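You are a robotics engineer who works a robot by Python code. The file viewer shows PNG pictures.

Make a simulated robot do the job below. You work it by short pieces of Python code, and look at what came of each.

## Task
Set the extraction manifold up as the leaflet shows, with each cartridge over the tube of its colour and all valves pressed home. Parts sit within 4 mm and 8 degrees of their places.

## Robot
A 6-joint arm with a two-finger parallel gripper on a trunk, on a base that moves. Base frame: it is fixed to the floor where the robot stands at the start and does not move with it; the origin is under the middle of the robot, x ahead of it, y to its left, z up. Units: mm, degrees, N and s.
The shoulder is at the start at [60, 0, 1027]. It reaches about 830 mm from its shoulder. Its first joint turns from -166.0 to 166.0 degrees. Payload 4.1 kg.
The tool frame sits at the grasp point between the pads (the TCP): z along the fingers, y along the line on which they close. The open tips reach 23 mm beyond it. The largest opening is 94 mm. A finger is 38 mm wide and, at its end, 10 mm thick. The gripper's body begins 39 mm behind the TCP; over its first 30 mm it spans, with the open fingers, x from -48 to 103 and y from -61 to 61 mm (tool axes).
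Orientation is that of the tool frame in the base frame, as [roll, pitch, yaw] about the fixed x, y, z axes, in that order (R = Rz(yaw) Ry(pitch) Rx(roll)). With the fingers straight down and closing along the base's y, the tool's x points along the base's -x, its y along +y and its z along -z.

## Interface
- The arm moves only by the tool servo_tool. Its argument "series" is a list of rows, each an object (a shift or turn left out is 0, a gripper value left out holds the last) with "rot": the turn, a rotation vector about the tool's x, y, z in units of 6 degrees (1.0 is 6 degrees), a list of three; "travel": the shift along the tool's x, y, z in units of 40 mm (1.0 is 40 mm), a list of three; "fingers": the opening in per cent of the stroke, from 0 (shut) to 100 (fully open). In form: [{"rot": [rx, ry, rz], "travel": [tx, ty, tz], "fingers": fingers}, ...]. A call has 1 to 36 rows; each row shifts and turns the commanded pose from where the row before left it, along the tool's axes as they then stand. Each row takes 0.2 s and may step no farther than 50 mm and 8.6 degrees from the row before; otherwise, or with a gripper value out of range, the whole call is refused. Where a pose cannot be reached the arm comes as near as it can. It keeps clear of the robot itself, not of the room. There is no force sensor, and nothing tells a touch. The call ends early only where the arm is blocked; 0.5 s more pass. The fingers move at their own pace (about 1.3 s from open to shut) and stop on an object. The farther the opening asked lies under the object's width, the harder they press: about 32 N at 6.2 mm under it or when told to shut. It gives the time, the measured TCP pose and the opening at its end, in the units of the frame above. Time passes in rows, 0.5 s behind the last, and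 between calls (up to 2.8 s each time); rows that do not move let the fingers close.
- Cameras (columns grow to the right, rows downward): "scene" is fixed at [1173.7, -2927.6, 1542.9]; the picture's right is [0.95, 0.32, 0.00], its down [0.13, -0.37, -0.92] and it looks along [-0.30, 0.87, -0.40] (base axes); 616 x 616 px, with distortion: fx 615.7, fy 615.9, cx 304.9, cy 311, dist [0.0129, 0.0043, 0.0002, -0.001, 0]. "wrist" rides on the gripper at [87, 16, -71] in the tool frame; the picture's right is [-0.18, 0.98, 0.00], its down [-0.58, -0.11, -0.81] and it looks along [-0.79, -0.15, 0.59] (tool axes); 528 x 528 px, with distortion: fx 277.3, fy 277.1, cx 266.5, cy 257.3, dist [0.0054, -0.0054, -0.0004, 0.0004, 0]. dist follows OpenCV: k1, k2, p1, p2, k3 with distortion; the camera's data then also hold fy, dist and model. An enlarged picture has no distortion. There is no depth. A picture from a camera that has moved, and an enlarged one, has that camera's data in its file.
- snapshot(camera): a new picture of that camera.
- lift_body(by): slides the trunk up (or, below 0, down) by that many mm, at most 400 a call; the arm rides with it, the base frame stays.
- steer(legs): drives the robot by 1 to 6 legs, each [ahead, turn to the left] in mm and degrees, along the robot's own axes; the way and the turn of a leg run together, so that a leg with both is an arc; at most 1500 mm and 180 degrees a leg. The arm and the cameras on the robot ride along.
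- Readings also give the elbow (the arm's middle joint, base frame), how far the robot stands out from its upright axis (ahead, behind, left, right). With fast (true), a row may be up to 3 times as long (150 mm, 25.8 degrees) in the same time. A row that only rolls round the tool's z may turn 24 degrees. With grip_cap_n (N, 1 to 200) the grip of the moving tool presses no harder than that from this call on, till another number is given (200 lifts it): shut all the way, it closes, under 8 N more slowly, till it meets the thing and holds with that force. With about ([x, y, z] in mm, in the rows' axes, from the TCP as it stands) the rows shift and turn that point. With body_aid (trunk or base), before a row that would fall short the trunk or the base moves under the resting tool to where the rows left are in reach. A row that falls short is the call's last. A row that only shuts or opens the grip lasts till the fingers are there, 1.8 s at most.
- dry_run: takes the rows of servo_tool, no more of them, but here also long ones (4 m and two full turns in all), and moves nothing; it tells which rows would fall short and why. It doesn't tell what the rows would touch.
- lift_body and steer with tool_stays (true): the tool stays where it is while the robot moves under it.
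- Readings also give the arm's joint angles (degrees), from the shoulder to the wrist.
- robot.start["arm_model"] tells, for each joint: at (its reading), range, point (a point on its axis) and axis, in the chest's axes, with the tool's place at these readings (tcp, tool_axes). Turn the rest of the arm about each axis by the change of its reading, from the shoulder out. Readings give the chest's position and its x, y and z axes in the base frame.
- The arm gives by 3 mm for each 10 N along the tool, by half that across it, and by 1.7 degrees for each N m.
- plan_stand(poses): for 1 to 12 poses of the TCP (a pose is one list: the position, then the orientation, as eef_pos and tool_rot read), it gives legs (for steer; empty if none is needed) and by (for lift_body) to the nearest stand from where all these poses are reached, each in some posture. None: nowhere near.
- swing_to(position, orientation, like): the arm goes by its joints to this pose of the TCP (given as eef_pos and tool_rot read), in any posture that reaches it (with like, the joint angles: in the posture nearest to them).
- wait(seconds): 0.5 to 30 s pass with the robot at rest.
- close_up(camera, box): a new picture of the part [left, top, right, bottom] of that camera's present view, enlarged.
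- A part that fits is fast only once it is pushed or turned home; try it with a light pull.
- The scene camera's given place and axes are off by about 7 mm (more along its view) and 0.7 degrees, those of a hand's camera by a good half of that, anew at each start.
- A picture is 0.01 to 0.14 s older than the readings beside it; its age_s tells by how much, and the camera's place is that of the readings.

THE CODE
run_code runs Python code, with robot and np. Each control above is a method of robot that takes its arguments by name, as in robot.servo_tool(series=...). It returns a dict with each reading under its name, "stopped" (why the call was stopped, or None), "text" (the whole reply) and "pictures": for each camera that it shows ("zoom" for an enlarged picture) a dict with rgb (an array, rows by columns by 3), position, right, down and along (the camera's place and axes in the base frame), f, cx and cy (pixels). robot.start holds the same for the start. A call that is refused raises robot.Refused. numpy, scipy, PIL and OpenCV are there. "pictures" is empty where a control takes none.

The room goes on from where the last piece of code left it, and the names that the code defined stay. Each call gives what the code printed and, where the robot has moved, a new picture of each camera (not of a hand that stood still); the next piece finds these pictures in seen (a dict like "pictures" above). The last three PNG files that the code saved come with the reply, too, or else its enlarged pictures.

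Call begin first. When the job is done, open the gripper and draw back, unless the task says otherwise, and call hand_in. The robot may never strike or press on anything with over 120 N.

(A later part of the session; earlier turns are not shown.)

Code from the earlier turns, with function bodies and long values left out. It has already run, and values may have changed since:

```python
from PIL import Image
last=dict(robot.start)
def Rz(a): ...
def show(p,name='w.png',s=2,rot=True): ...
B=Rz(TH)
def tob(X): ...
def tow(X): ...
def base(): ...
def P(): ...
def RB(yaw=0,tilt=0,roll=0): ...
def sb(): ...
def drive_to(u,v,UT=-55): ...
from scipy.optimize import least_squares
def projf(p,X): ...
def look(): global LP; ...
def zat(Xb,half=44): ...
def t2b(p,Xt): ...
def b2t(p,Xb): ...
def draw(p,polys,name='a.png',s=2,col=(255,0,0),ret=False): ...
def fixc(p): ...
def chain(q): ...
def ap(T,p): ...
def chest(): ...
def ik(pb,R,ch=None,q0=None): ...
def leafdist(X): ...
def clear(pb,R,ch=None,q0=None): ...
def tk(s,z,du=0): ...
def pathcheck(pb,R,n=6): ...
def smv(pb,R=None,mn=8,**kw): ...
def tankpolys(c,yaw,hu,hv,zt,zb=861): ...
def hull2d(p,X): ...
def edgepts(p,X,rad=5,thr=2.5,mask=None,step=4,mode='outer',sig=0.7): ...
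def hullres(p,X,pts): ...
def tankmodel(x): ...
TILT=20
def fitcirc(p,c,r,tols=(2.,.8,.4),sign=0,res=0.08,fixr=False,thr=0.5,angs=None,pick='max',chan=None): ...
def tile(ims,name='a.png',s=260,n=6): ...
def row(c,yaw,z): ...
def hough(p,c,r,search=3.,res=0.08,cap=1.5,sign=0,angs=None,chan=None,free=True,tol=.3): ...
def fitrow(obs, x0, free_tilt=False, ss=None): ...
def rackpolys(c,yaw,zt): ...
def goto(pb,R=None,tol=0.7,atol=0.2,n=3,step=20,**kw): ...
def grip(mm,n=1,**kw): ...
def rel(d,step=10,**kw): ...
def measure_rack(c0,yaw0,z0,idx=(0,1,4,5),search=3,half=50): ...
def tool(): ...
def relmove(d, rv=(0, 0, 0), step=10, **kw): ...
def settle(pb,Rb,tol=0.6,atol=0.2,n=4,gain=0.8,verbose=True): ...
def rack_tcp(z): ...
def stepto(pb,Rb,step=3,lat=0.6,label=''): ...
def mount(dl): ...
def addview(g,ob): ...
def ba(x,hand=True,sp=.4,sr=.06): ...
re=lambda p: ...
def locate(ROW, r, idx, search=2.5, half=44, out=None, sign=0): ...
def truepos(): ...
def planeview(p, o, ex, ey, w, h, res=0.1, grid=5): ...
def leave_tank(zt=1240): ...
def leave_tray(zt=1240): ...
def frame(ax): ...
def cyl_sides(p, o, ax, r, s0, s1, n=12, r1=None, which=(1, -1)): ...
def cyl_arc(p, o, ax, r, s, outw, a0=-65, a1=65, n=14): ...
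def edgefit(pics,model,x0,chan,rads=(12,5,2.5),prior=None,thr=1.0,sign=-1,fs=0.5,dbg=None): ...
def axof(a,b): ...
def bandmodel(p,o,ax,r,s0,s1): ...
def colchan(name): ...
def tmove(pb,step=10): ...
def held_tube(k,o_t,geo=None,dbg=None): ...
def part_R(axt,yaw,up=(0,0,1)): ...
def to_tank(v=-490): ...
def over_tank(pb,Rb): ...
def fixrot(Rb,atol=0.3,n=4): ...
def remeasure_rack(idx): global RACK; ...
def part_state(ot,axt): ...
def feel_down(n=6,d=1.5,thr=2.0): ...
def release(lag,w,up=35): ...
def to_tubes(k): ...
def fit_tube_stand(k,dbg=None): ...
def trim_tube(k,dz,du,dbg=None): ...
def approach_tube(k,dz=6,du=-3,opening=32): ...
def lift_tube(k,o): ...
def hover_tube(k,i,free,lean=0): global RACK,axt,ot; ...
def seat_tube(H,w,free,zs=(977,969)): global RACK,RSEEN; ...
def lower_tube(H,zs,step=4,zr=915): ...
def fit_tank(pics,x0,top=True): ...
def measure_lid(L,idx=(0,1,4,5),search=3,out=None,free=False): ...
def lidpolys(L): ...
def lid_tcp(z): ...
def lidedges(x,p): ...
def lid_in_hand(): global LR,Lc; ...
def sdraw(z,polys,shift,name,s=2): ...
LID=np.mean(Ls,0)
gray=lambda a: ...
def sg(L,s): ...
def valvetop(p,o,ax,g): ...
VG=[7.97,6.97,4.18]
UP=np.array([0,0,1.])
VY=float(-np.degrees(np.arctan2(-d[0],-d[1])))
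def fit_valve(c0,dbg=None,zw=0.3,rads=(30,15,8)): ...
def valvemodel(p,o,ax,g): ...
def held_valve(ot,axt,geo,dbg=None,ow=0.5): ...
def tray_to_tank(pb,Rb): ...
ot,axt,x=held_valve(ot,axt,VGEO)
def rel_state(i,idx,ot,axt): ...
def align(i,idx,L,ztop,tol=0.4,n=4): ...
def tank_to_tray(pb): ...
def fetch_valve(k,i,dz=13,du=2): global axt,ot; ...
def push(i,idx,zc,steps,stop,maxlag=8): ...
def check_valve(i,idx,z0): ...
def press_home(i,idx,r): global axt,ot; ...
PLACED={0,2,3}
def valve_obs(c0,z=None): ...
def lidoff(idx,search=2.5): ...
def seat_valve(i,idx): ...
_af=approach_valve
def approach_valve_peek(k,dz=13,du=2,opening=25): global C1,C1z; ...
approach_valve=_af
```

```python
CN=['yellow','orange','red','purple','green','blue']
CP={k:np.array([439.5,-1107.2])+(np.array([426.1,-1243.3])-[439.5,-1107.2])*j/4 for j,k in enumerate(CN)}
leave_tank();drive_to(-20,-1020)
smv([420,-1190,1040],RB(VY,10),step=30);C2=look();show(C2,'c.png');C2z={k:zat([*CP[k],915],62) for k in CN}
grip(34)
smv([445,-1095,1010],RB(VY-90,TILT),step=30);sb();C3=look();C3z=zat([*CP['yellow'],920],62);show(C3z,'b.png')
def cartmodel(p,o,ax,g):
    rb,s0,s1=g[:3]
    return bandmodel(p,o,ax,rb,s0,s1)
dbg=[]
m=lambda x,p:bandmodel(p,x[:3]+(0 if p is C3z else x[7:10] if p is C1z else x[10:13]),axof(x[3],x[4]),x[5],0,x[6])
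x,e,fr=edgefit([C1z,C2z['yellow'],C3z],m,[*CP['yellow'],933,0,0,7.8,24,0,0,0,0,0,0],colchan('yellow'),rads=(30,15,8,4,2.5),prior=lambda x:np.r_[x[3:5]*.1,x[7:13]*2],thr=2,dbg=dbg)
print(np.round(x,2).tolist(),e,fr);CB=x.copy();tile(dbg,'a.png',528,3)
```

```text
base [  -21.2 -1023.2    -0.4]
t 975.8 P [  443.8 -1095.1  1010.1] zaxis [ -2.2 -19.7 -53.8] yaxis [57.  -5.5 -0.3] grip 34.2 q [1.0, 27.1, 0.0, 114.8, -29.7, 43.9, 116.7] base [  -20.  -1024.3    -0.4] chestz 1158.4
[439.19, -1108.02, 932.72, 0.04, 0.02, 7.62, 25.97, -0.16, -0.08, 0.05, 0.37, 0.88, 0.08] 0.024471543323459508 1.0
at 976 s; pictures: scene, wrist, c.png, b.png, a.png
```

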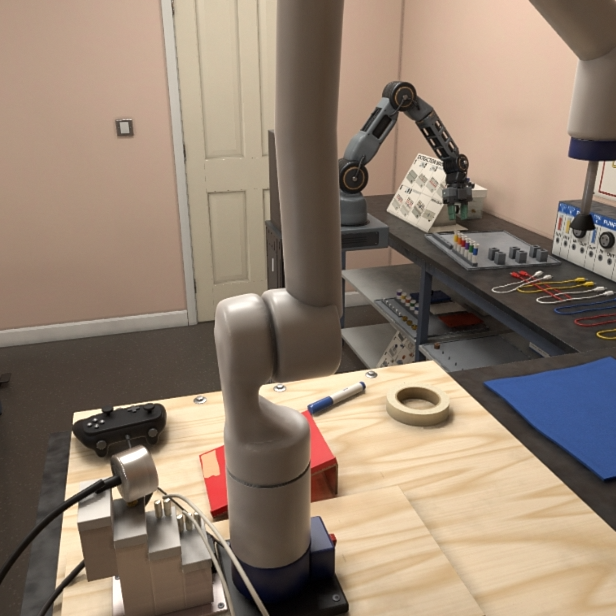

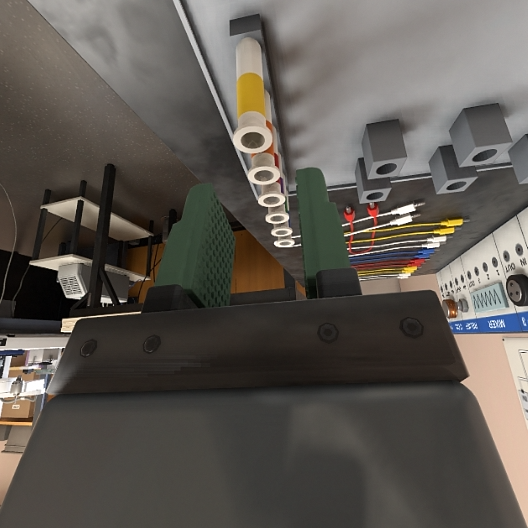

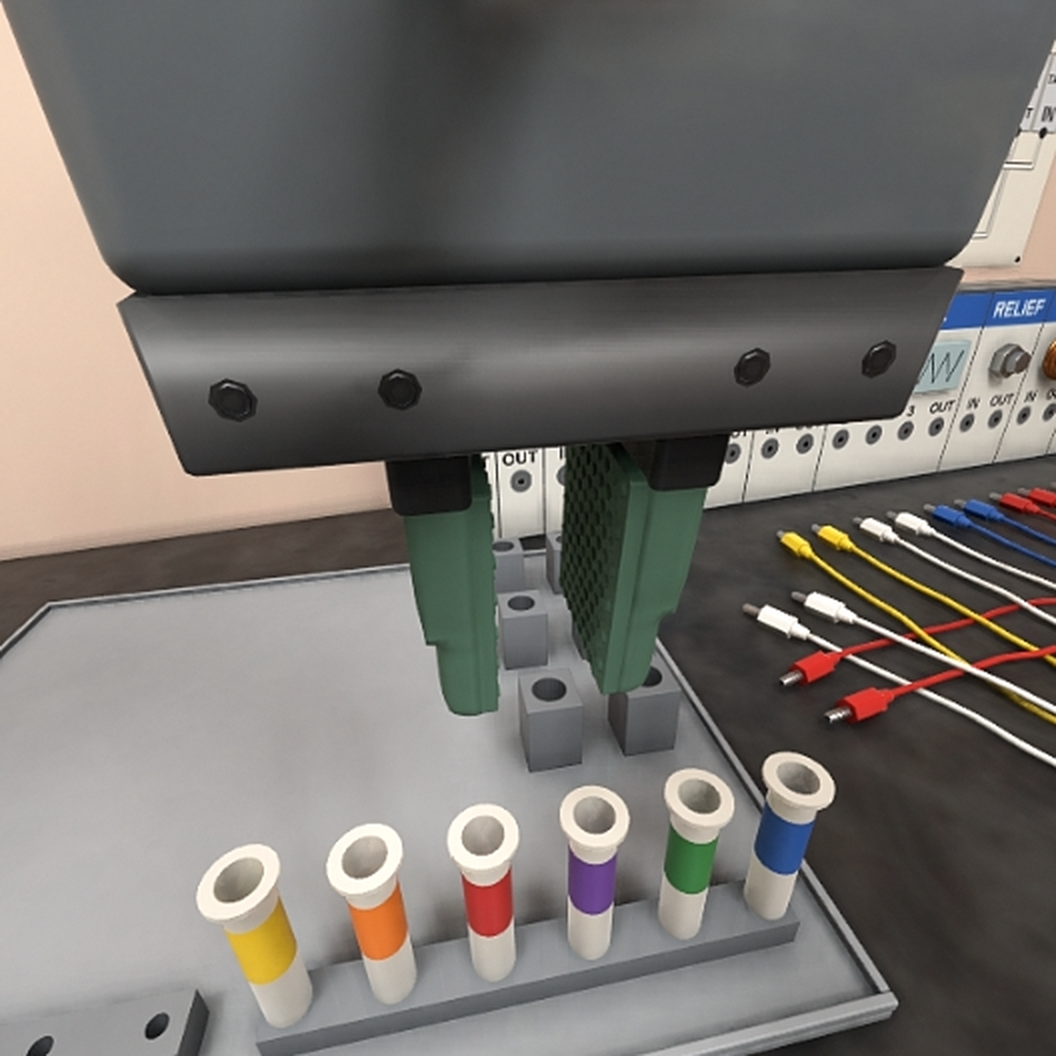

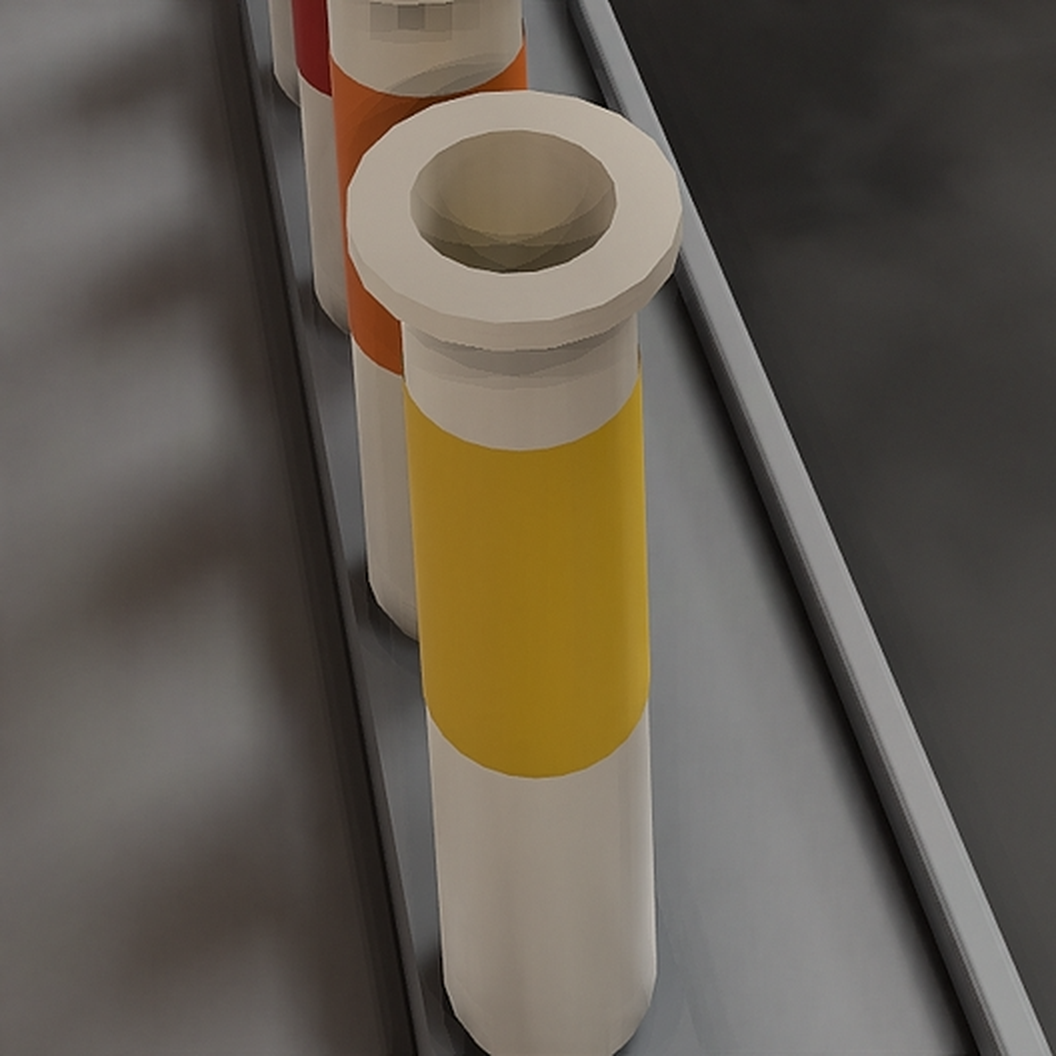

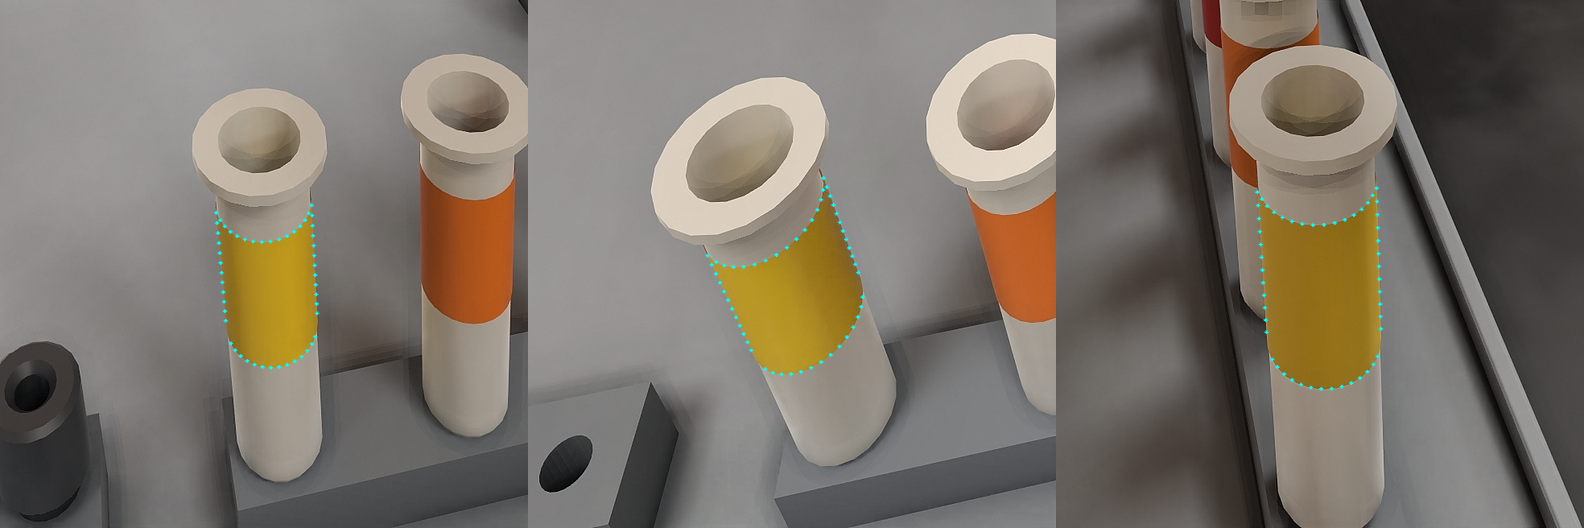

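```python
m=lambda x,p:sg(cyl_arc(p,CB[:3],UP,x[1],-x[0],'out',-170,170,24),1)+sg(cyl_arc(p,CB[:3],UP,x[2],-x[0],'out',100,260,16),-1)+sg(cyl_arc(p,CB[:3],UP,x[2],-x[0]+x[3],'down',-60,60,12),0)
dbg=[];xf,e,fr=edgefit([C3z],m,[12,6.3,10.3,2],gray,rads=(10,5,2.5),thr=1,dbg=dbg);print(np.round(xf,2).tolist(),e,fr)
FT,RBORE,RFL=xf[:3]
def cartfit(z,k,o,a0,prior,dbg=None,rads=(25,12,5,2.5)):
    m=lambda x,p:bandmodel(p,x[:3],axof(x[3],x[4]),7.62,0,26)
    return edgefit([z],m,[*o,*a0],colchan(k),rads=rads,prior=prior,thr=2,dbg=dbg)
def fit_cart_stand(k,dbg=None):
    z=zat([*CP[k],925],60)
    x,e,fr=cartfit(z,k,[*CP[k],932.7],[0,0],lambda x:np.array([x[3]*1,x[4]*2,(x[2]-932.7)*.5]),dbg)
    print(' ',k,np.round(x,2).tolist(),round(e,2),round(fr,2));assert fr>.7 and e<.5;CP[k]=x[:2].copy();return x
def approach_cart(k,dz=16,du=1):
    dbg=[];R=RB(VY-90,TILT);off=Rz(VY-90)@[du,0,FT+dz]
    smv([*(CP[k]+[0,8]),1040],R,step=30);grip(32)
    smv([*(CP[k]+[0,4]),998],R,step=20);fixrot(B.T@R,0.4);look();x=fit_cart_stand(k,dbg)
    relmove(x[:3]+off+[0,0,22]-tob(LP['tp']));relmove([0,0,-22],step=6)
    for it in range(3):
        look();x=fit_cart_stand(k,dbg if it==0 else None);d=x[:3]+off-tob(LP['tp']);print('  trim',d)
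        if abs(d[0])<0.45 and abs(d[1])<1.5 and abs(d[2])<1.0 or it==2: break
        relmove(d)
    dbg.append(LP['rgb'][::-1,::-1]);tile(dbg,'a.png',400,3)
    return b2t(LP,x[:3])[0],(B.T@LP['tR']).T@axof(x[3],x[4])
Image.fromarray(dbg[0]).save('c.png')
ot,axt=approach_cart('yellow');print(ot)
print('grip',grip(0,3,grip_cap_n=18))
relmove([0,0,14],step=2);relmove([0,0,75],step=8);look();o=t2b(LP,ot)[0]
z=zat(o-[0,0,25],95);HC=z
x,e,fr=cartfit(z,'yellow',o,[0,0],lambda x:(x[:3]-o)*.5);print(x,b2t(LP,x[:3]),e,fr)
Image.fromarray(planeview(z,x[:3]-[0,0,26],Rz(VY-90)@[0,-1,0],[0,0,-1],40,96,0.08,2)).save('b.png')
```

```text
[11.97, 6.42, 10.4, 2.0] 0.19452608341401667 0.9615384615384616
  yellow [440.43, -1108.19, 933.27, 0.02, 0.09] 0.13 1.0
  yellow [439.2, -1108.21, 933.27, -0.01, 0.01] 0.04 0.94
  trim [ 0.5 -0.1  0.2]
  yellow [439.26, -1108.18, 933.26, -0.06, 0.05] 0.22 0.94
  trim [ 0.6 -0.1 -0.1]
  yellow [439.67, -1108.55, 932.43, -0.03, -0.03] 0.19 0.94
  trim [-0.6 -0.1 -0.2]
[10.4 -0.7 26.2]
grip 19.8
[  440.3 -1107.9  1025.      0.6    -0. ] [[10.4 -0.1 26. ]] 0.031393619733894 1.0
at 987 s; pictures: scene, wrist, c.png, a.png, b.png
```

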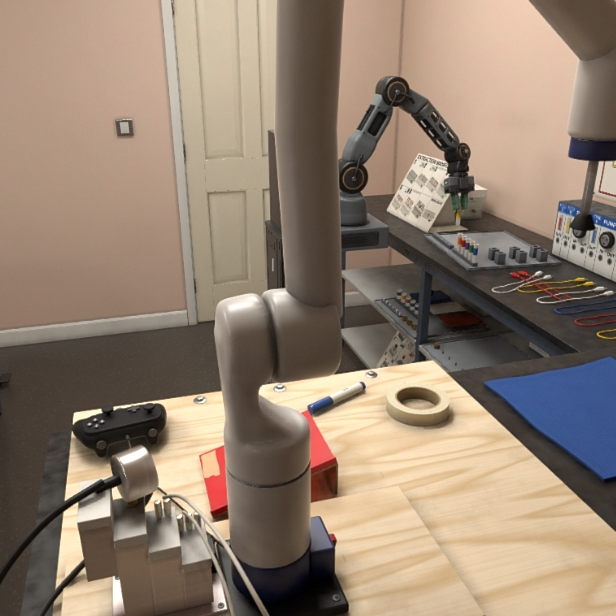

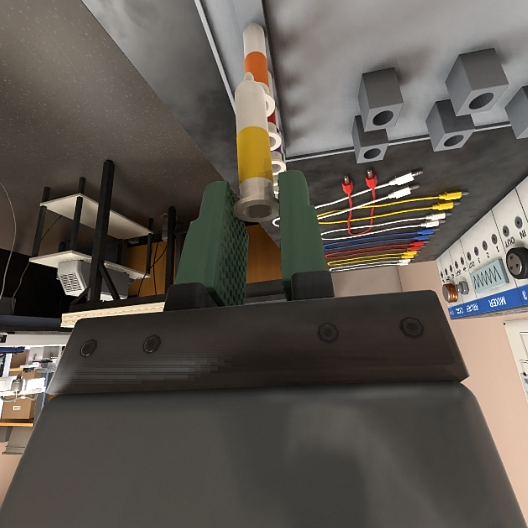

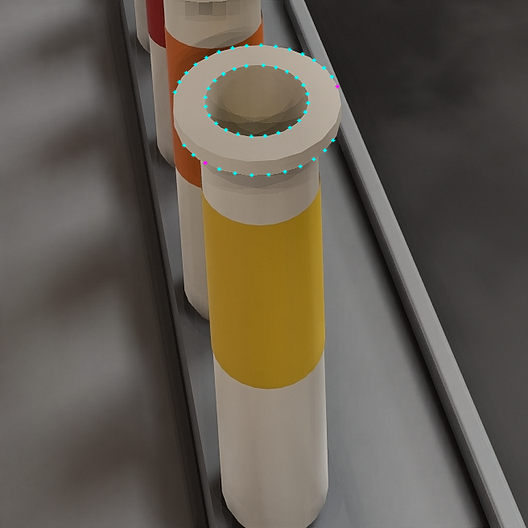

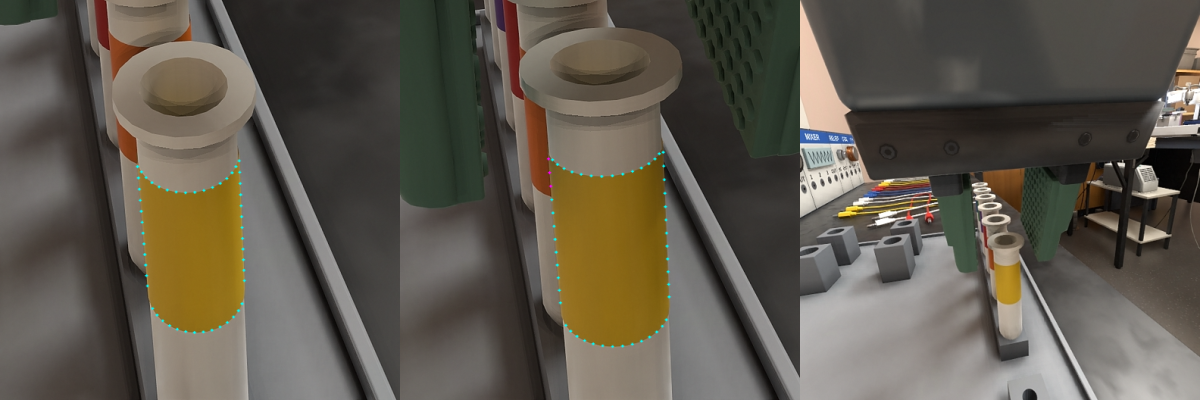

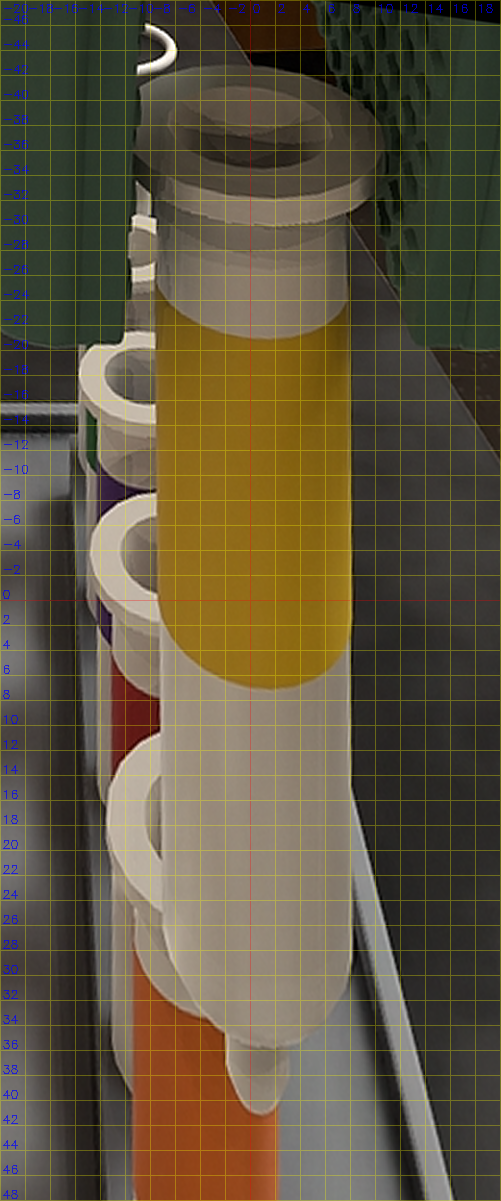

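```python
def cartfull(p,o,ax,g,tip=True):
    L=sg(cyl_arc(p,o,ax,RFL,-FT,'out',-45,50,8),0)+sg(cyl_arc(p,o,ax,RFL,-FT+2,'down',-45,50,8),0)
    if tip: L+=sg(cyl_sides(p,o,ax,g[0],61,g[1]-2.2,4),0)+sg(cyl_arc(p,o,ax,g[2],g[1],'down',-40,40,6),0)
    return L
def held_cart(k,ot,axt,dbg=None,ow=0.3):
    p=look();Rb=B.T@p['tR'];o=t2b(p,ot)[0];ax0=Rb@axt;a0=np.degrees(np.arctan(ax0[:2]/ax0[2]))
    z=zat(o-ax0*11,52)
    x,e,fr=cartfit(z,k,o,a0,lambda x:np.r_[(x[:3]-o)*ow,(x[3:5]-a0)*.02],dbg)
    o2=b2t(p,x[:3])[0];a2=Rb.T@axof(x[3],x[4])
    print('  held',k,np.round(x,2).tolist(),round(e,2),round(fr,2),'tool',np.round(o2,2).tolist(),np.round(np.degrees([np.arctan2(-a2[0],-a2[2]),np.arcsin(a2[1])]),2).tolist(),last['grip_width'])
    assert fr>.7
    return o2,a2,x
ot,axt,x=held_cart('yellow',ot,axt)
def cart_to_tank(k,i):
    global ot,axt
    smv([*P()[:2],1150],step=25);u,v,h=base();smv([u+390,v,1275],RB(0,TILT),step=25,astep=5)
    drive_to(50,-470 if i<2 else -510 if i<4 else -560)
    H=row(LID[:2],LID[3],LID[2])[i];Rb=part_R(axt,LID[3]);pb=H+[0,0,21.9+65+17]-Rb@ot
    n=Rz(LID[3])[:,0]
    smv(np.r_[(pb-n*(pb[0]-690))[:2],1275],B@Rb,step=25);smv(np.r_[(pb-n*(pb[0]-755))[:2],1205],step=20);smv(np.r_[(pb+n*max(0,776-pb[0]))[:2],pb[2]+12],step=15)
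    ot,axt,x=held_cart(k,ot,axt);Rb=part_R(axt,LID[3]);pb=H+[0,0,21.9+65+15]-Rb@ot
    smv(pb,B@Rb,step=10);print('rot',fixrot(Rb,0.4));return H
H=cart_to_tank('yellow',2);sb()
dbg=[];ot,axt,x=held_cart('yellow',ot,axt,dbg);o=x[:3];ax=axof(x[3],x[4])
z=zat(o-ax*68,44);TZ=z
Image.fromarray(planeview(z,o-ax*65,Rz(LID[3])@[0,-1,0],-ax,30,50,0.05,2)).save('b.png');dbg.append(LP['rgb'][::-1,::-1]);tile(dbg,'a.png',528,2)
```

```text
held yellow [440.43, -1107.64, 1025.3, 0.59, 0.16] 0.23 1.0 tool [10.56, -0.06, 25.67] [19.69, 1.0] 19.8
base [  50.2 -514.6   -0.1]
  held yellow [787.25, -511.2, 1108.66, 0.02, -0.07] 0.05 1.0 tool [10.5, -0.1, 25.9] [19.84, 1.15] 19.8
rot [-0.1 -0.2  0.3]
t 1014.3 P [ 786.6 -514.6 1122.9] zaxis [ 19.2  -1.5 -54. ] yaxis [ 7.7 56.8  1.2] grip 19.8 q [-0.6, 56.1, 0.0, 42.1, -1.9, 62.2, 9.1] base [  50.5 -514.6   -0.1] chestz 1157.2
  held yellow [785.8, -513.42, 1095.57, 0.16, -0.07] 0.04 1.0 tool [10.55, -0.09, 25.82] [19.8, 1.16] 19.8
at 1014 s; pictures: scene, wrist, b.png, a.png
```

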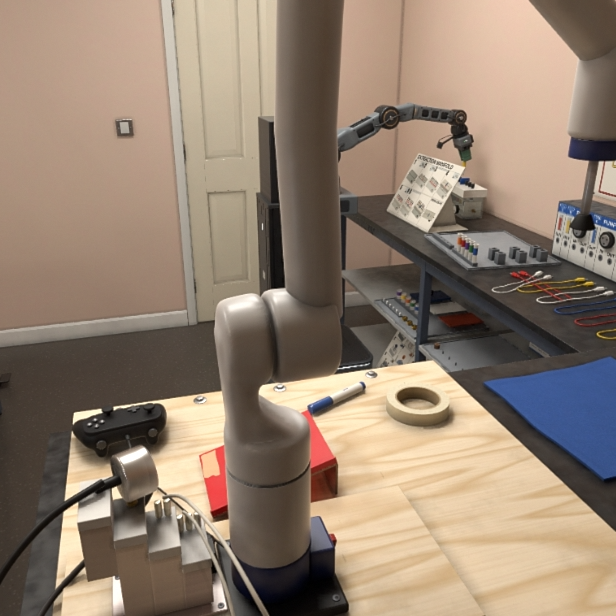

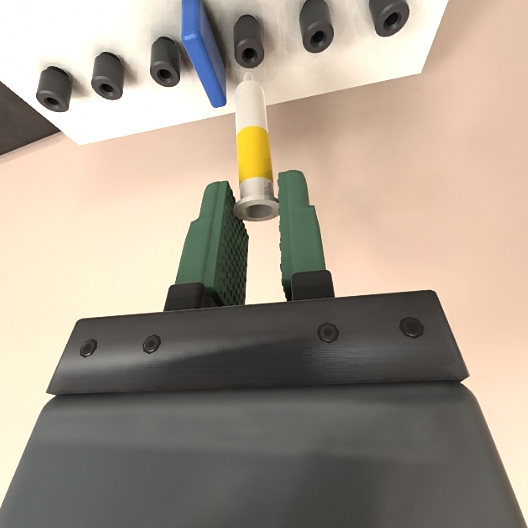

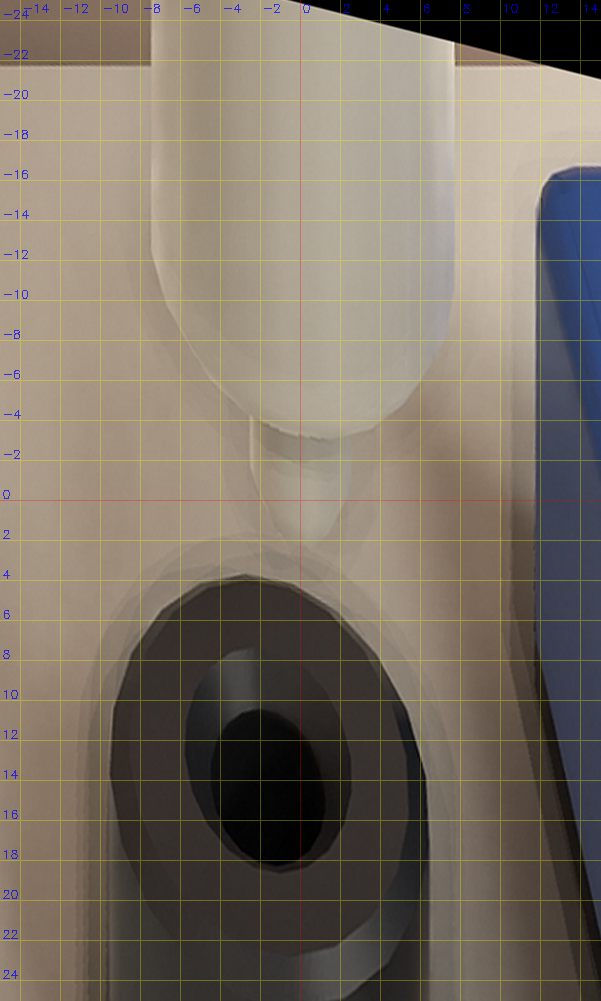

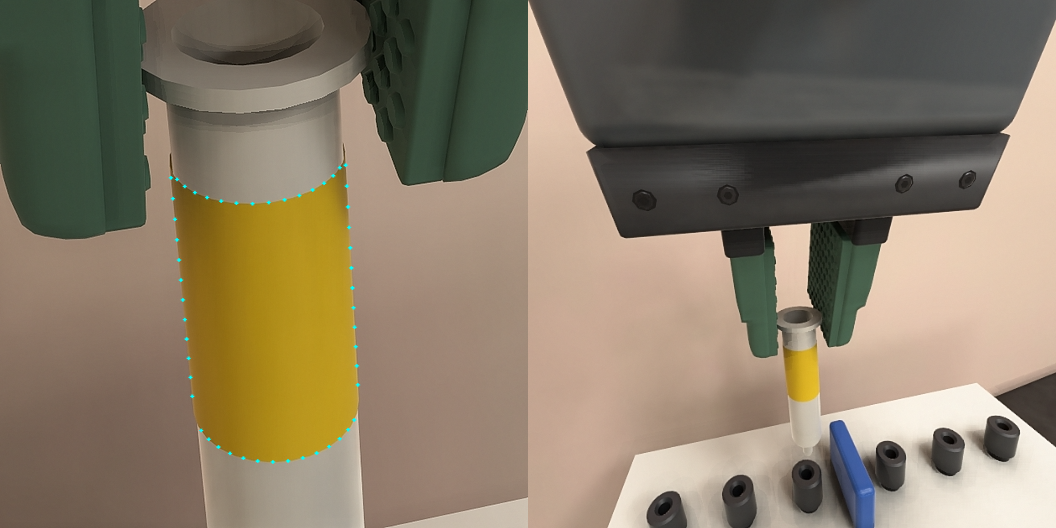

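```python
import inspect
print(P(), ot, axt)
```

```text
[ 786.6 -514.6 1122.9] [10.5 -0.1 25.8] [-0.3  0.  -0.9]
at 1014 s; pictures: none, as the robot has not moved
```

```python
ot,axt,x=held_cart('yellow',ot,axt)
o,ax=rel_state(2,(1,2,3),ot,axt);print(o,np.degrees(ax[:2]), o-ax*62)
o,ax=rel_state(2,(0,1,2,3,4,5),ot,axt);print(o,np.degrees(ax[:2]), o-ax*62)
H=row(LID[:2],LID[3],LID[2])[2]
z=zat(H+[0,0,26],44)
from PIL import Image
Image.fromarray(np.hstack([np.array(Image.fromarray(z['rgb'][::-1,::-1]).resize((528,528))),LP['rgb'][::-1,::-1]])).save('a.png')
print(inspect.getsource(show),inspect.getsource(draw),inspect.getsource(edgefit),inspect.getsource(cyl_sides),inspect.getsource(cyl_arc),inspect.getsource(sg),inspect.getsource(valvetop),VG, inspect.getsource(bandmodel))
```

```text
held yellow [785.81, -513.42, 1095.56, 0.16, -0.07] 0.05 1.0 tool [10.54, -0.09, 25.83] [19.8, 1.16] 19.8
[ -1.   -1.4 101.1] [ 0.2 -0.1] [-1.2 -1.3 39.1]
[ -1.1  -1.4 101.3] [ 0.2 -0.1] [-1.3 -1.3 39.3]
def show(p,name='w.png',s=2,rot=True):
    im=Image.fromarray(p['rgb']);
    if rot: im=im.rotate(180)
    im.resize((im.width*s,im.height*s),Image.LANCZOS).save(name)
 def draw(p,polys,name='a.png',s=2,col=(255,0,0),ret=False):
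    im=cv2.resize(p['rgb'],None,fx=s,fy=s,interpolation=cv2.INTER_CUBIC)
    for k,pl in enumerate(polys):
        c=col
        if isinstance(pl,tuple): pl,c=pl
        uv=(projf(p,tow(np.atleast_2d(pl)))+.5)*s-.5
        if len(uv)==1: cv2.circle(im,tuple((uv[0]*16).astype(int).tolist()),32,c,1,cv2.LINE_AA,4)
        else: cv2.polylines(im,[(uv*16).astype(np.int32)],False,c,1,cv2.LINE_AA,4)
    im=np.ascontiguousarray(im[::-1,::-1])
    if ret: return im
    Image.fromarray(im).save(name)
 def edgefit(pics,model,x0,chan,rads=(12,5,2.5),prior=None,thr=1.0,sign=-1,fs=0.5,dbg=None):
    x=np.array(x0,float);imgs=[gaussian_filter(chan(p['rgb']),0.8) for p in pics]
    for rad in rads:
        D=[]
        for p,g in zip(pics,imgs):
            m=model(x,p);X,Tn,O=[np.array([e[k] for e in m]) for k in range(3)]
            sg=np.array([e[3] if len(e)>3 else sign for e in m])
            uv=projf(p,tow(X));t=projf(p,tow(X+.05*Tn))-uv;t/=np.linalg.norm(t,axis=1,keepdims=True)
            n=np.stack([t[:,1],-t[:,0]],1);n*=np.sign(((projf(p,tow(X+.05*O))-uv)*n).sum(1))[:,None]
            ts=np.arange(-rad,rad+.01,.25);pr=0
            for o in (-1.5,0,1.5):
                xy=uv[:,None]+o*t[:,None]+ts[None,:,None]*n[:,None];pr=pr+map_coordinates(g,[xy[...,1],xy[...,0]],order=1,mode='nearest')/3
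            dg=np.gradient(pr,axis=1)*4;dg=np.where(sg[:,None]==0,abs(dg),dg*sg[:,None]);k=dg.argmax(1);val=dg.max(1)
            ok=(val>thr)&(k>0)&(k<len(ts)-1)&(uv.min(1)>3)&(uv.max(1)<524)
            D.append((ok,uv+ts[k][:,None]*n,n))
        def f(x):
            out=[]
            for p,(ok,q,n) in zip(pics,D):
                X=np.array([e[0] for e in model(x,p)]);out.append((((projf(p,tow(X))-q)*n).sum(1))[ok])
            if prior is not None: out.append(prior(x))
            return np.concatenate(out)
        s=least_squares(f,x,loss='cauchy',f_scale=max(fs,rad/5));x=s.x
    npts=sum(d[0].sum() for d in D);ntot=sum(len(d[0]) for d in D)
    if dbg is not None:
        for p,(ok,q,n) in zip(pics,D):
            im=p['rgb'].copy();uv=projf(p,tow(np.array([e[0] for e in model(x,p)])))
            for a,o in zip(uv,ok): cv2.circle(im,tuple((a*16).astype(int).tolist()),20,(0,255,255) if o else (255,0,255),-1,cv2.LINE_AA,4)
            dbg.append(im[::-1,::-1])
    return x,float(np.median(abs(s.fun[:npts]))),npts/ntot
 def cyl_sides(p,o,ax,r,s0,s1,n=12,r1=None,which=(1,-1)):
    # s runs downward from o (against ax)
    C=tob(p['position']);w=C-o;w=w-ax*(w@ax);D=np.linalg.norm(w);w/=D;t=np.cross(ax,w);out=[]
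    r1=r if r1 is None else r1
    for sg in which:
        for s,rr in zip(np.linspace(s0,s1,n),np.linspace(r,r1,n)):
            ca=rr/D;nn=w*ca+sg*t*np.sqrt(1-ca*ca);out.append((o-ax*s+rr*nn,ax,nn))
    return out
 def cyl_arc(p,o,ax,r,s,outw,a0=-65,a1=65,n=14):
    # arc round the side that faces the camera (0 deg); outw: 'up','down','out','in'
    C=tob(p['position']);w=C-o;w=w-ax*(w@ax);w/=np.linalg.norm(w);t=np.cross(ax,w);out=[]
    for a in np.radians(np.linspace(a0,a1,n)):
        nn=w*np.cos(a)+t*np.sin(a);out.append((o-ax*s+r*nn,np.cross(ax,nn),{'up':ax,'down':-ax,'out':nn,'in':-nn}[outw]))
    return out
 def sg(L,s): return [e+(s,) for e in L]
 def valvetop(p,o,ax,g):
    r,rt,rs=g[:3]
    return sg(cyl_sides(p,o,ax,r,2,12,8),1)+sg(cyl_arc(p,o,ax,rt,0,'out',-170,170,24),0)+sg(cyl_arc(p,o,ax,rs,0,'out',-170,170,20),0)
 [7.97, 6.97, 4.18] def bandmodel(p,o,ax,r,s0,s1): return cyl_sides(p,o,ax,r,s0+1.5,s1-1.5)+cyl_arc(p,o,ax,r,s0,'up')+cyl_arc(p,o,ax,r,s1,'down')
at 1014 s; pictures: a.png
```

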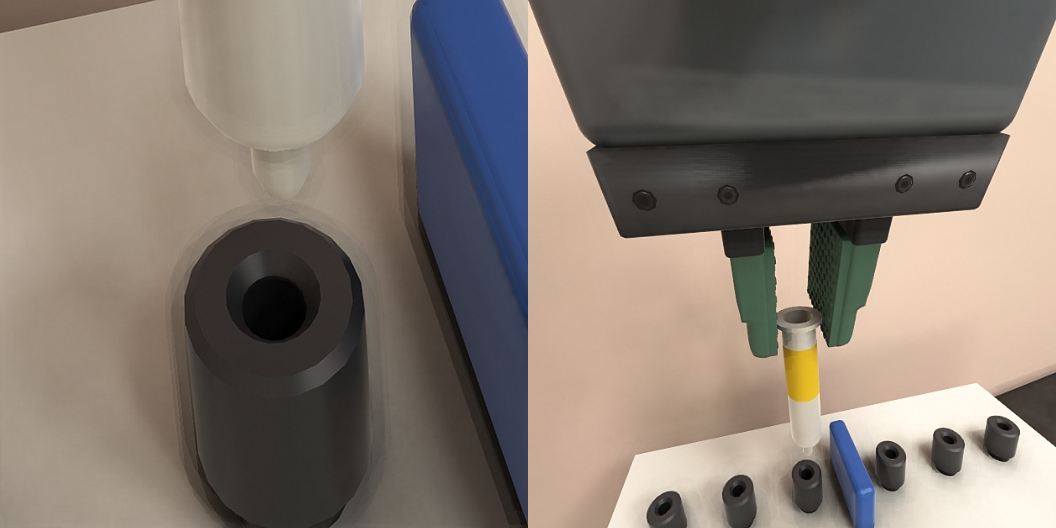

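```python
o=align(2,(0,1,2,3,4),65,91)
def tipview(i,name='a.png'):
    H=row(LID[:2],LID[3],LID[2])[i]
    z=zat(H+[0,0,26],44)
    Image.fromarray(np.hstack([np.array(Image.fromarray(z['rgb'][::-1,::-1]).resize((528,528))),LP['rgb'][::-1,::-1]])).save(name)
tipview(2)
```

```text
top z 101.29 lat [-1.34, -1.3]
  top z 91.25 lat [-0.17, 0.51]
  top z 91.20 lat [0.12, 0.27]
at 1016 s; pictures: scene, wrist, a.png
```

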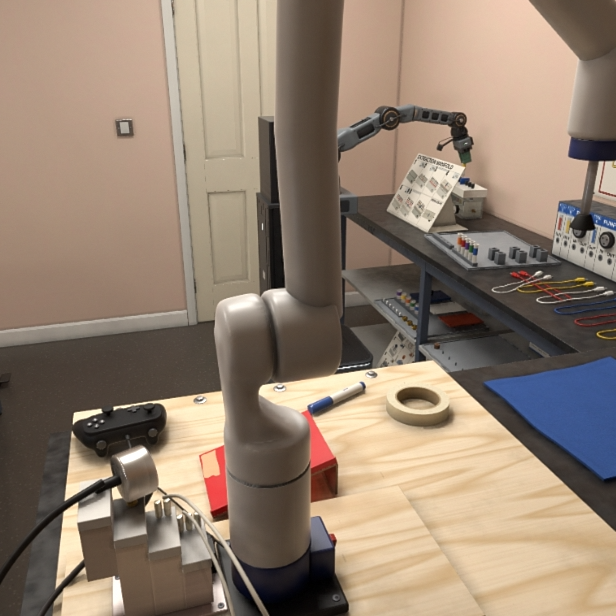

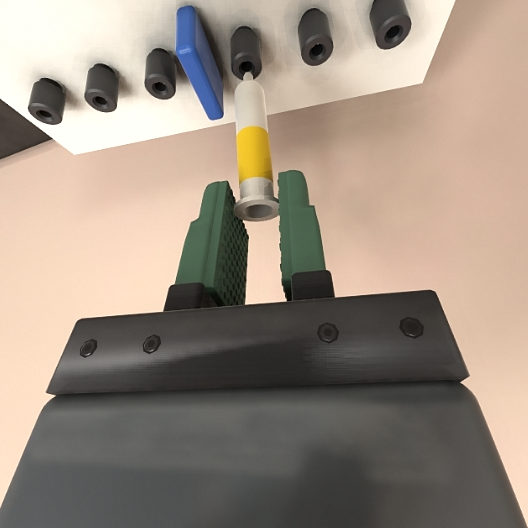

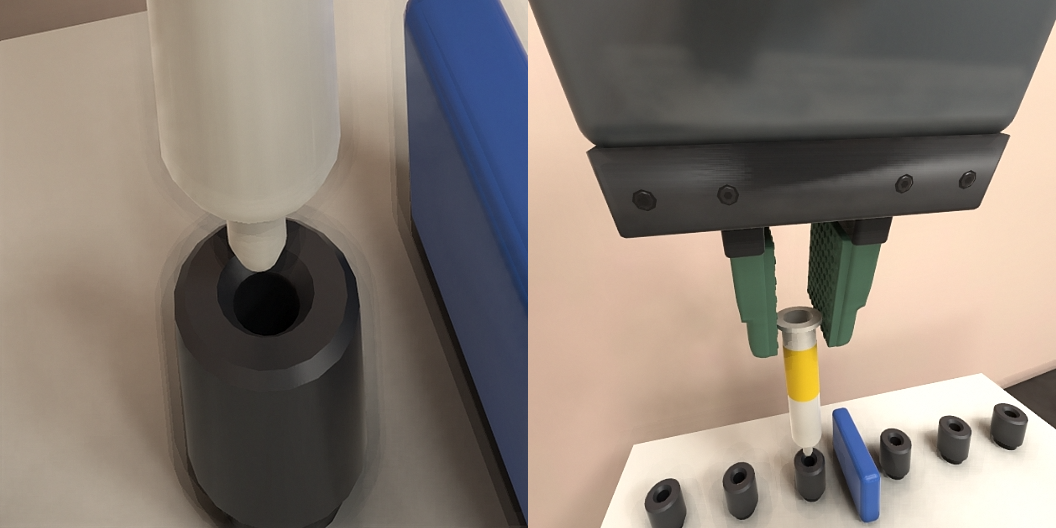

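```python
def cstep(k,i,idx,zc,dd,lat=(0,0)):
    global ot,axt
    if dd or any(lat): relmove([*lat,-dd],step=1.2)
    zc-=dd
    o2,a2,x=held_cart(k,ot,axt)
    d=lidoff(idx);H=row(LID[:2],LID[3],LID[2])[i]
    o=x[:3]+d-H;ax=axof(x[3],x[4]);og=t2b(LP,ot)[0]+d-H
    print('  cmd %.1f top %.2f lag %.2f'%(zc,o[2],o[2]-zc),'lat top',np.round(o[:2],2).tolist(),'tip',np.round((o-62*ax)[:2],2).tolist(),'slip',np.round(o-og,2).tolist())
    return zc,o,ax
zc=91.2
for dd in (4,2.5,2):
    zc,o,ax=cstep('yellow',2,(0,1,3,4),zc,dd)
    if o[2]-zc>1.5: break
tipview(2)
```

```text
held yellow [788.26, -511.48, 1081.53, 0.19, -0.11] 0.09 1.0 tool [10.54, -0.09, 25.83] [19.82, 1.16] 19.8
  cmd 87.2 top 87.70 lag 0.50 lat top [0.53, 0.34] tip [0.32, 0.46] slip [-0.0, 0.0, 0.0]
  held yellow [788.11, -511.19, 1079.0, 0.13, -0.01] 0.19 1.0 tool [10.55, -0.09, 25.82] [19.8, 1.17] 19.8
  cmd 84.7 top 85.15 lag 0.45 lat top [0.54, 0.61] tip [0.4, 0.62] slip [-0.01, 0.01, 0.01]
  held yellow [787.72, -510.88, 1078.88, 0.15, 0.06] 0.12 1.0 tool [10.55, -0.09, 25.82] [19.82, 1.17] 19.8
  cmd 82.7 top 83.89 lag 1.19 lat top [0.44, 0.6] tip [0.28, 0.54] slip [-0.01, 0.0, 0.01]
at 1018 s; pictures: scene, wrist, a.png
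```

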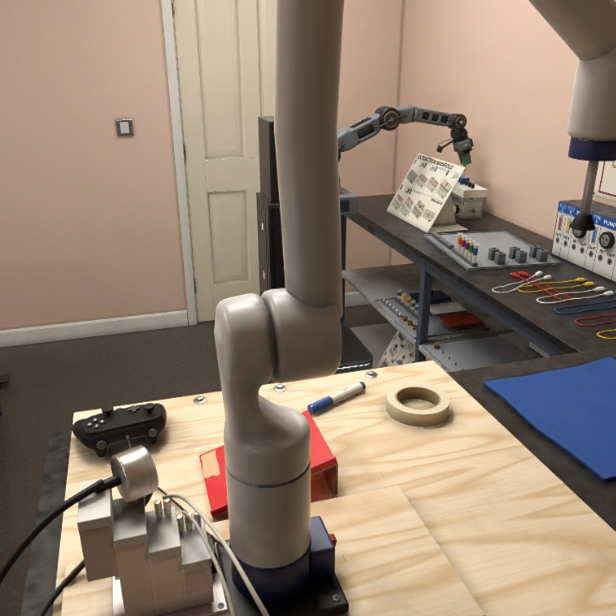

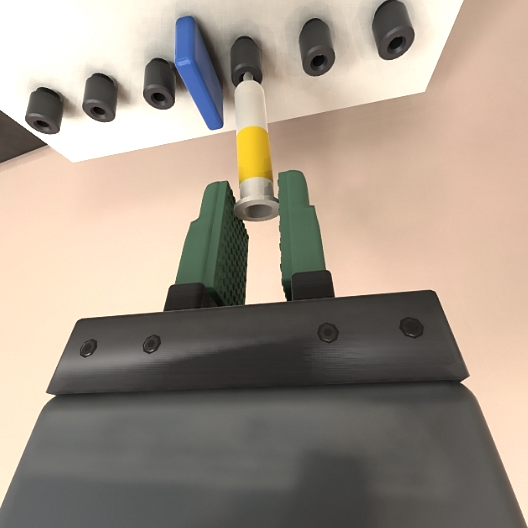

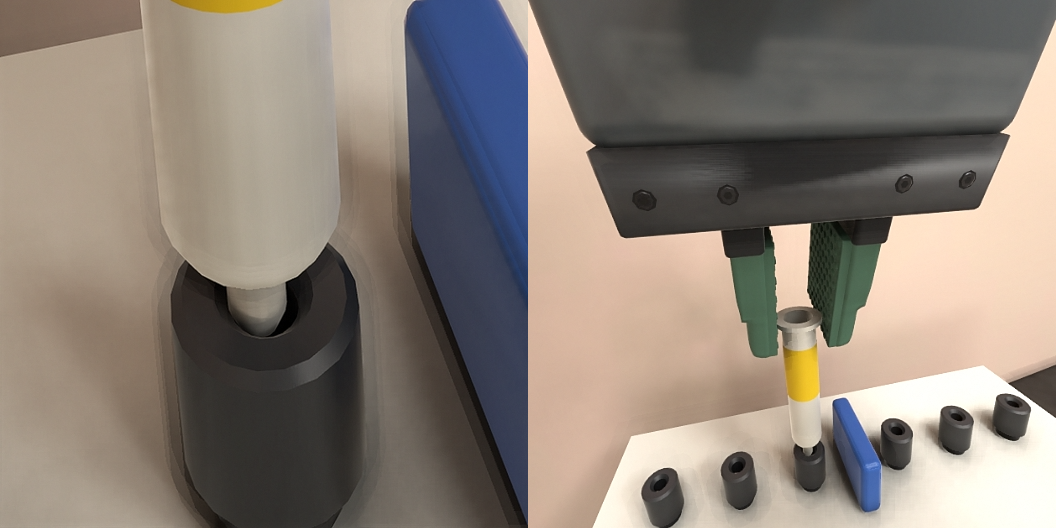

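```python
zc,o,ax=cstep('yellow',2,(0,1,3,4),zc,1,lat=(-.3,-.55))
for dd in (2,2,1.5,1.5):
    zc,o,ax=cstep('yellow',2,(0,1,3,4),zc,dd)
    if o[2]-zc>2.5: break
tipview(2)
```

```text
held yellow [788.67, -512.15, 1076.69, 0.08, 0.0] 0.13 1.0 tool [10.54, -0.09, 25.84] [19.8, 1.17] 19.8
  cmd 81.7 top 82.47 lag 0.77 lat top [0.22, -0.33] tip [0.13, -0.33] slip [0.0, 0.0, -0.0]
  held yellow [788.8, -511.22, 1075.11, 0.05, -0.03] 0.07 1.0 tool [10.57, -0.08, 25.79] [19.8, 1.17] 19.8
  cmd 79.7 top 79.98 lag 0.28 lat top [0.39, -0.08] tip [0.34, -0.04] slip [-0.04, 0.02, 0.03]
  held yellow [788.84, -511.54, 1072.19, 0.1, -0.0] 0.09 1.0 tool [10.54, -0.09, 25.83] [19.82, 1.18] 19.8
  cmd 77.7 top 78.16 lag 0.46 lat top [0.52, 0.03] tip [0.42, 0.04] slip [0.0, 0.0, 0.0]
  held yellow [787.98, -512.76, 1070.86, 0.12, -0.09] 0.04 1.0 tool [10.53, -0.09, 25.84] [19.82, 1.16] 19.8
  cmd 76.2 top 77.02 lag 0.82 lat top [0.22, -0.63] tip [0.09, -0.53] slip [0.01, -0.0, -0.01]
  held yellow [788.15, -512.93, 1069.86, 0.15, -0.05] 0.04 1.0 tool [10.51, -0.09, 25.88] [19.86, 1.18] 19.8
  cmd 74.7 top 75.94 lag 1.24 lat top [0.22, -0.65] tip [0.06, -0.6] slip [0.05, -0.01, -0.03]
at 1021 s; pictures: scene, wrist, a.png
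```

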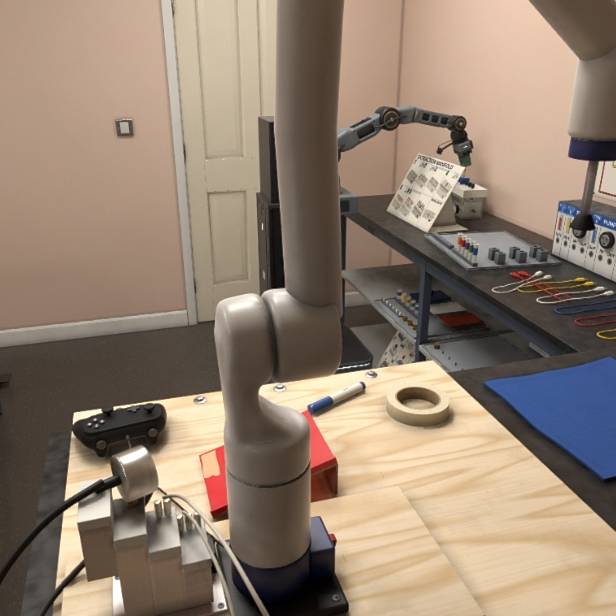

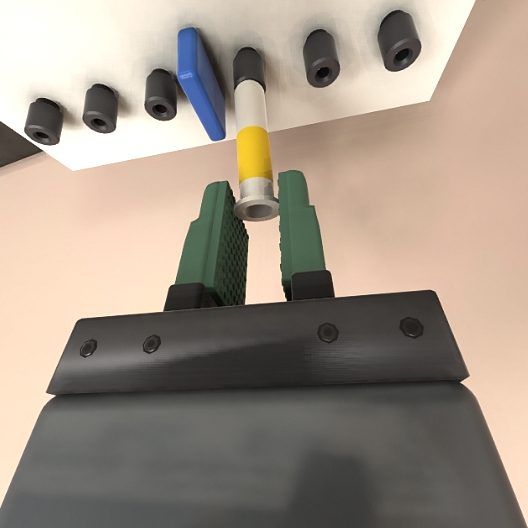

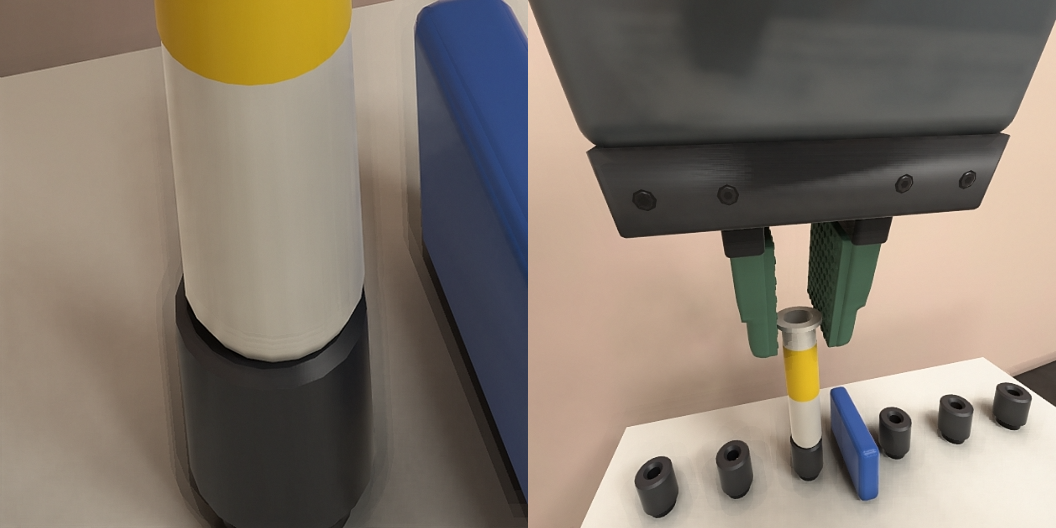

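```python
zc,o,ax=cstep('yellow',2,(0,1,3,4),zc,1,lat=(-.1,.4))
for dd in (1,1,1):
    zc,o,ax=cstep('yellow',2,(0,1,3,4),zc,dd)
    if o[2]-zc>4: break
tipview(2)
```

```text
held yellow [788.04, -512.97, 1069.97, -0.11, -0.04] 0.13 1.0 tool [10.56, -0.08, 25.81] [19.79, 1.17] 19.8
  cmd 73.7 top 75.99 lag 2.29 lat top [-0.03, -0.62] tip [0.08, -0.58] slip [-0.02, 0.01, 0.02]
  held yellow [788.06, -512.82, 1069.98, -0.08, 0.04] 0.06 1.0 tool [10.53, -0.1, 25.85] [19.82, 1.16] 19.8
  cmd 72.7 top 75.95 lag 3.25 lat top [-0.02, -0.47] tip [0.07, -0.51] slip [0.01, -0.0, -0.01]
  held yellow [788.05, -512.72, 1069.96, -0.09, 0.14] 0.04 1.0 tool [10.54, -0.1, 25.84] [19.8, 1.17] 19.8
  cmd 71.7 top 75.95 lag 4.25 lat top [-0.04, -0.3] tip [0.06, -0.46] slip [0.0, -0.0, -0.0]
at 1022 s; pictures: scene, wrist, a.png
```

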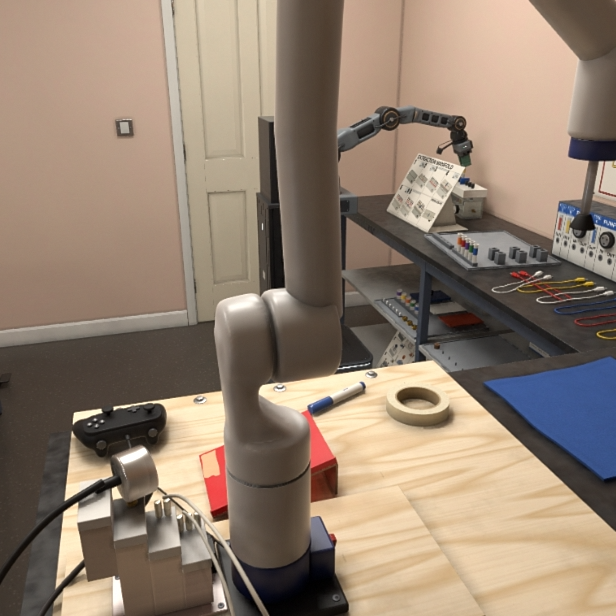

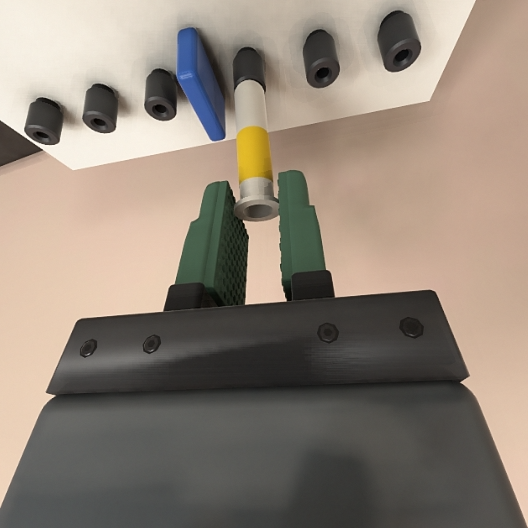

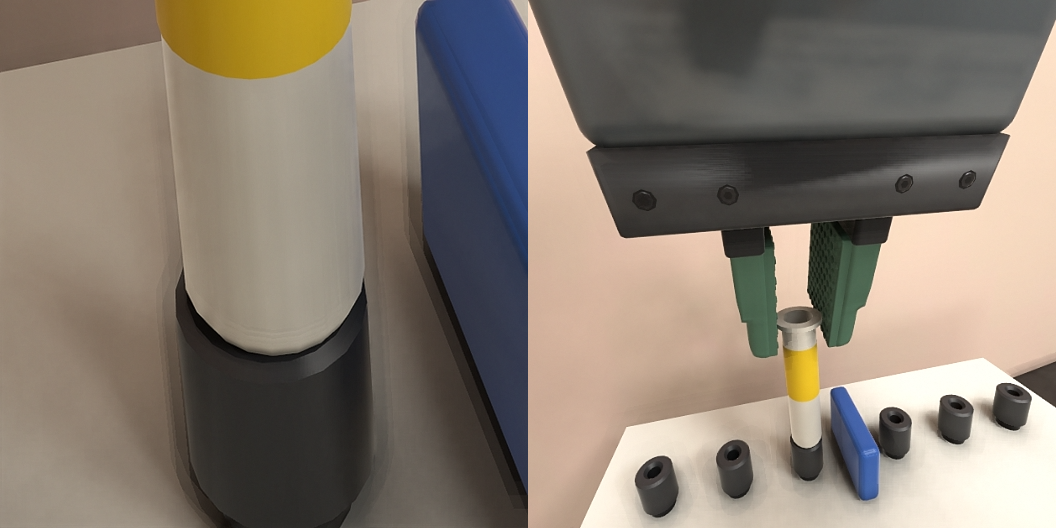

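```python
zc,o,ax=cstep('yellow',2,(0,1,3,4),zc,-3.3,lat=(0,-.1))
print(grip(25,2))
def free_cart(k,i,idx,dbg=None):
    look();H=row(LID[:2],LID[3],LID[2])[i];d=lidoff(idx);o=H+[0,0,76]-d
    z=zat(o-[0,0,11],52)
    x,e,fr=cartfit(z,k,o,np.zeros(2),lambda x:np.r_[(x[:3]-o)*.1,(x[3:5])*.02],dbg)
    print('  free',k,np.round(x[:3]+d-H,2).tolist(),np.round(x[3:5],2).tolist(),round(e,2),round(fr,2),'lidoff',np.round(d,2).tolist());return x
x=free_cart('yellow',2,(0,1,3,4))
relmove([0,0,25],step=4)
x=free_cart('yellow',2,(0,1,3,4))
tipview(2)
```

```text
held yellow [788.01, -512.68, 1069.97, -0.09, 0.06] 0.06 1.0 tool [10.54, -0.09, 25.83] [19.8, 1.17] 19.8
  cmd 75.0 top 75.97 lag 0.97 lat top [-0.09, -0.35] tip [0.01, -0.41] slip [-0.0, -0.0, 0.01]
24.9
  free yellow [0.0, -0.3, 75.86] [-0.04, 0.12] 0.02 1.0 lidoff [-0.68, 0.34, 0.04]
  free yellow [-0.16, -0.23, 76.07] [-0.09, 0.17] 0.06 1.0 lidoff [-0.63, -0.07, -0.97]
at 1026 s; pictures: scene, wrist, a.png
```

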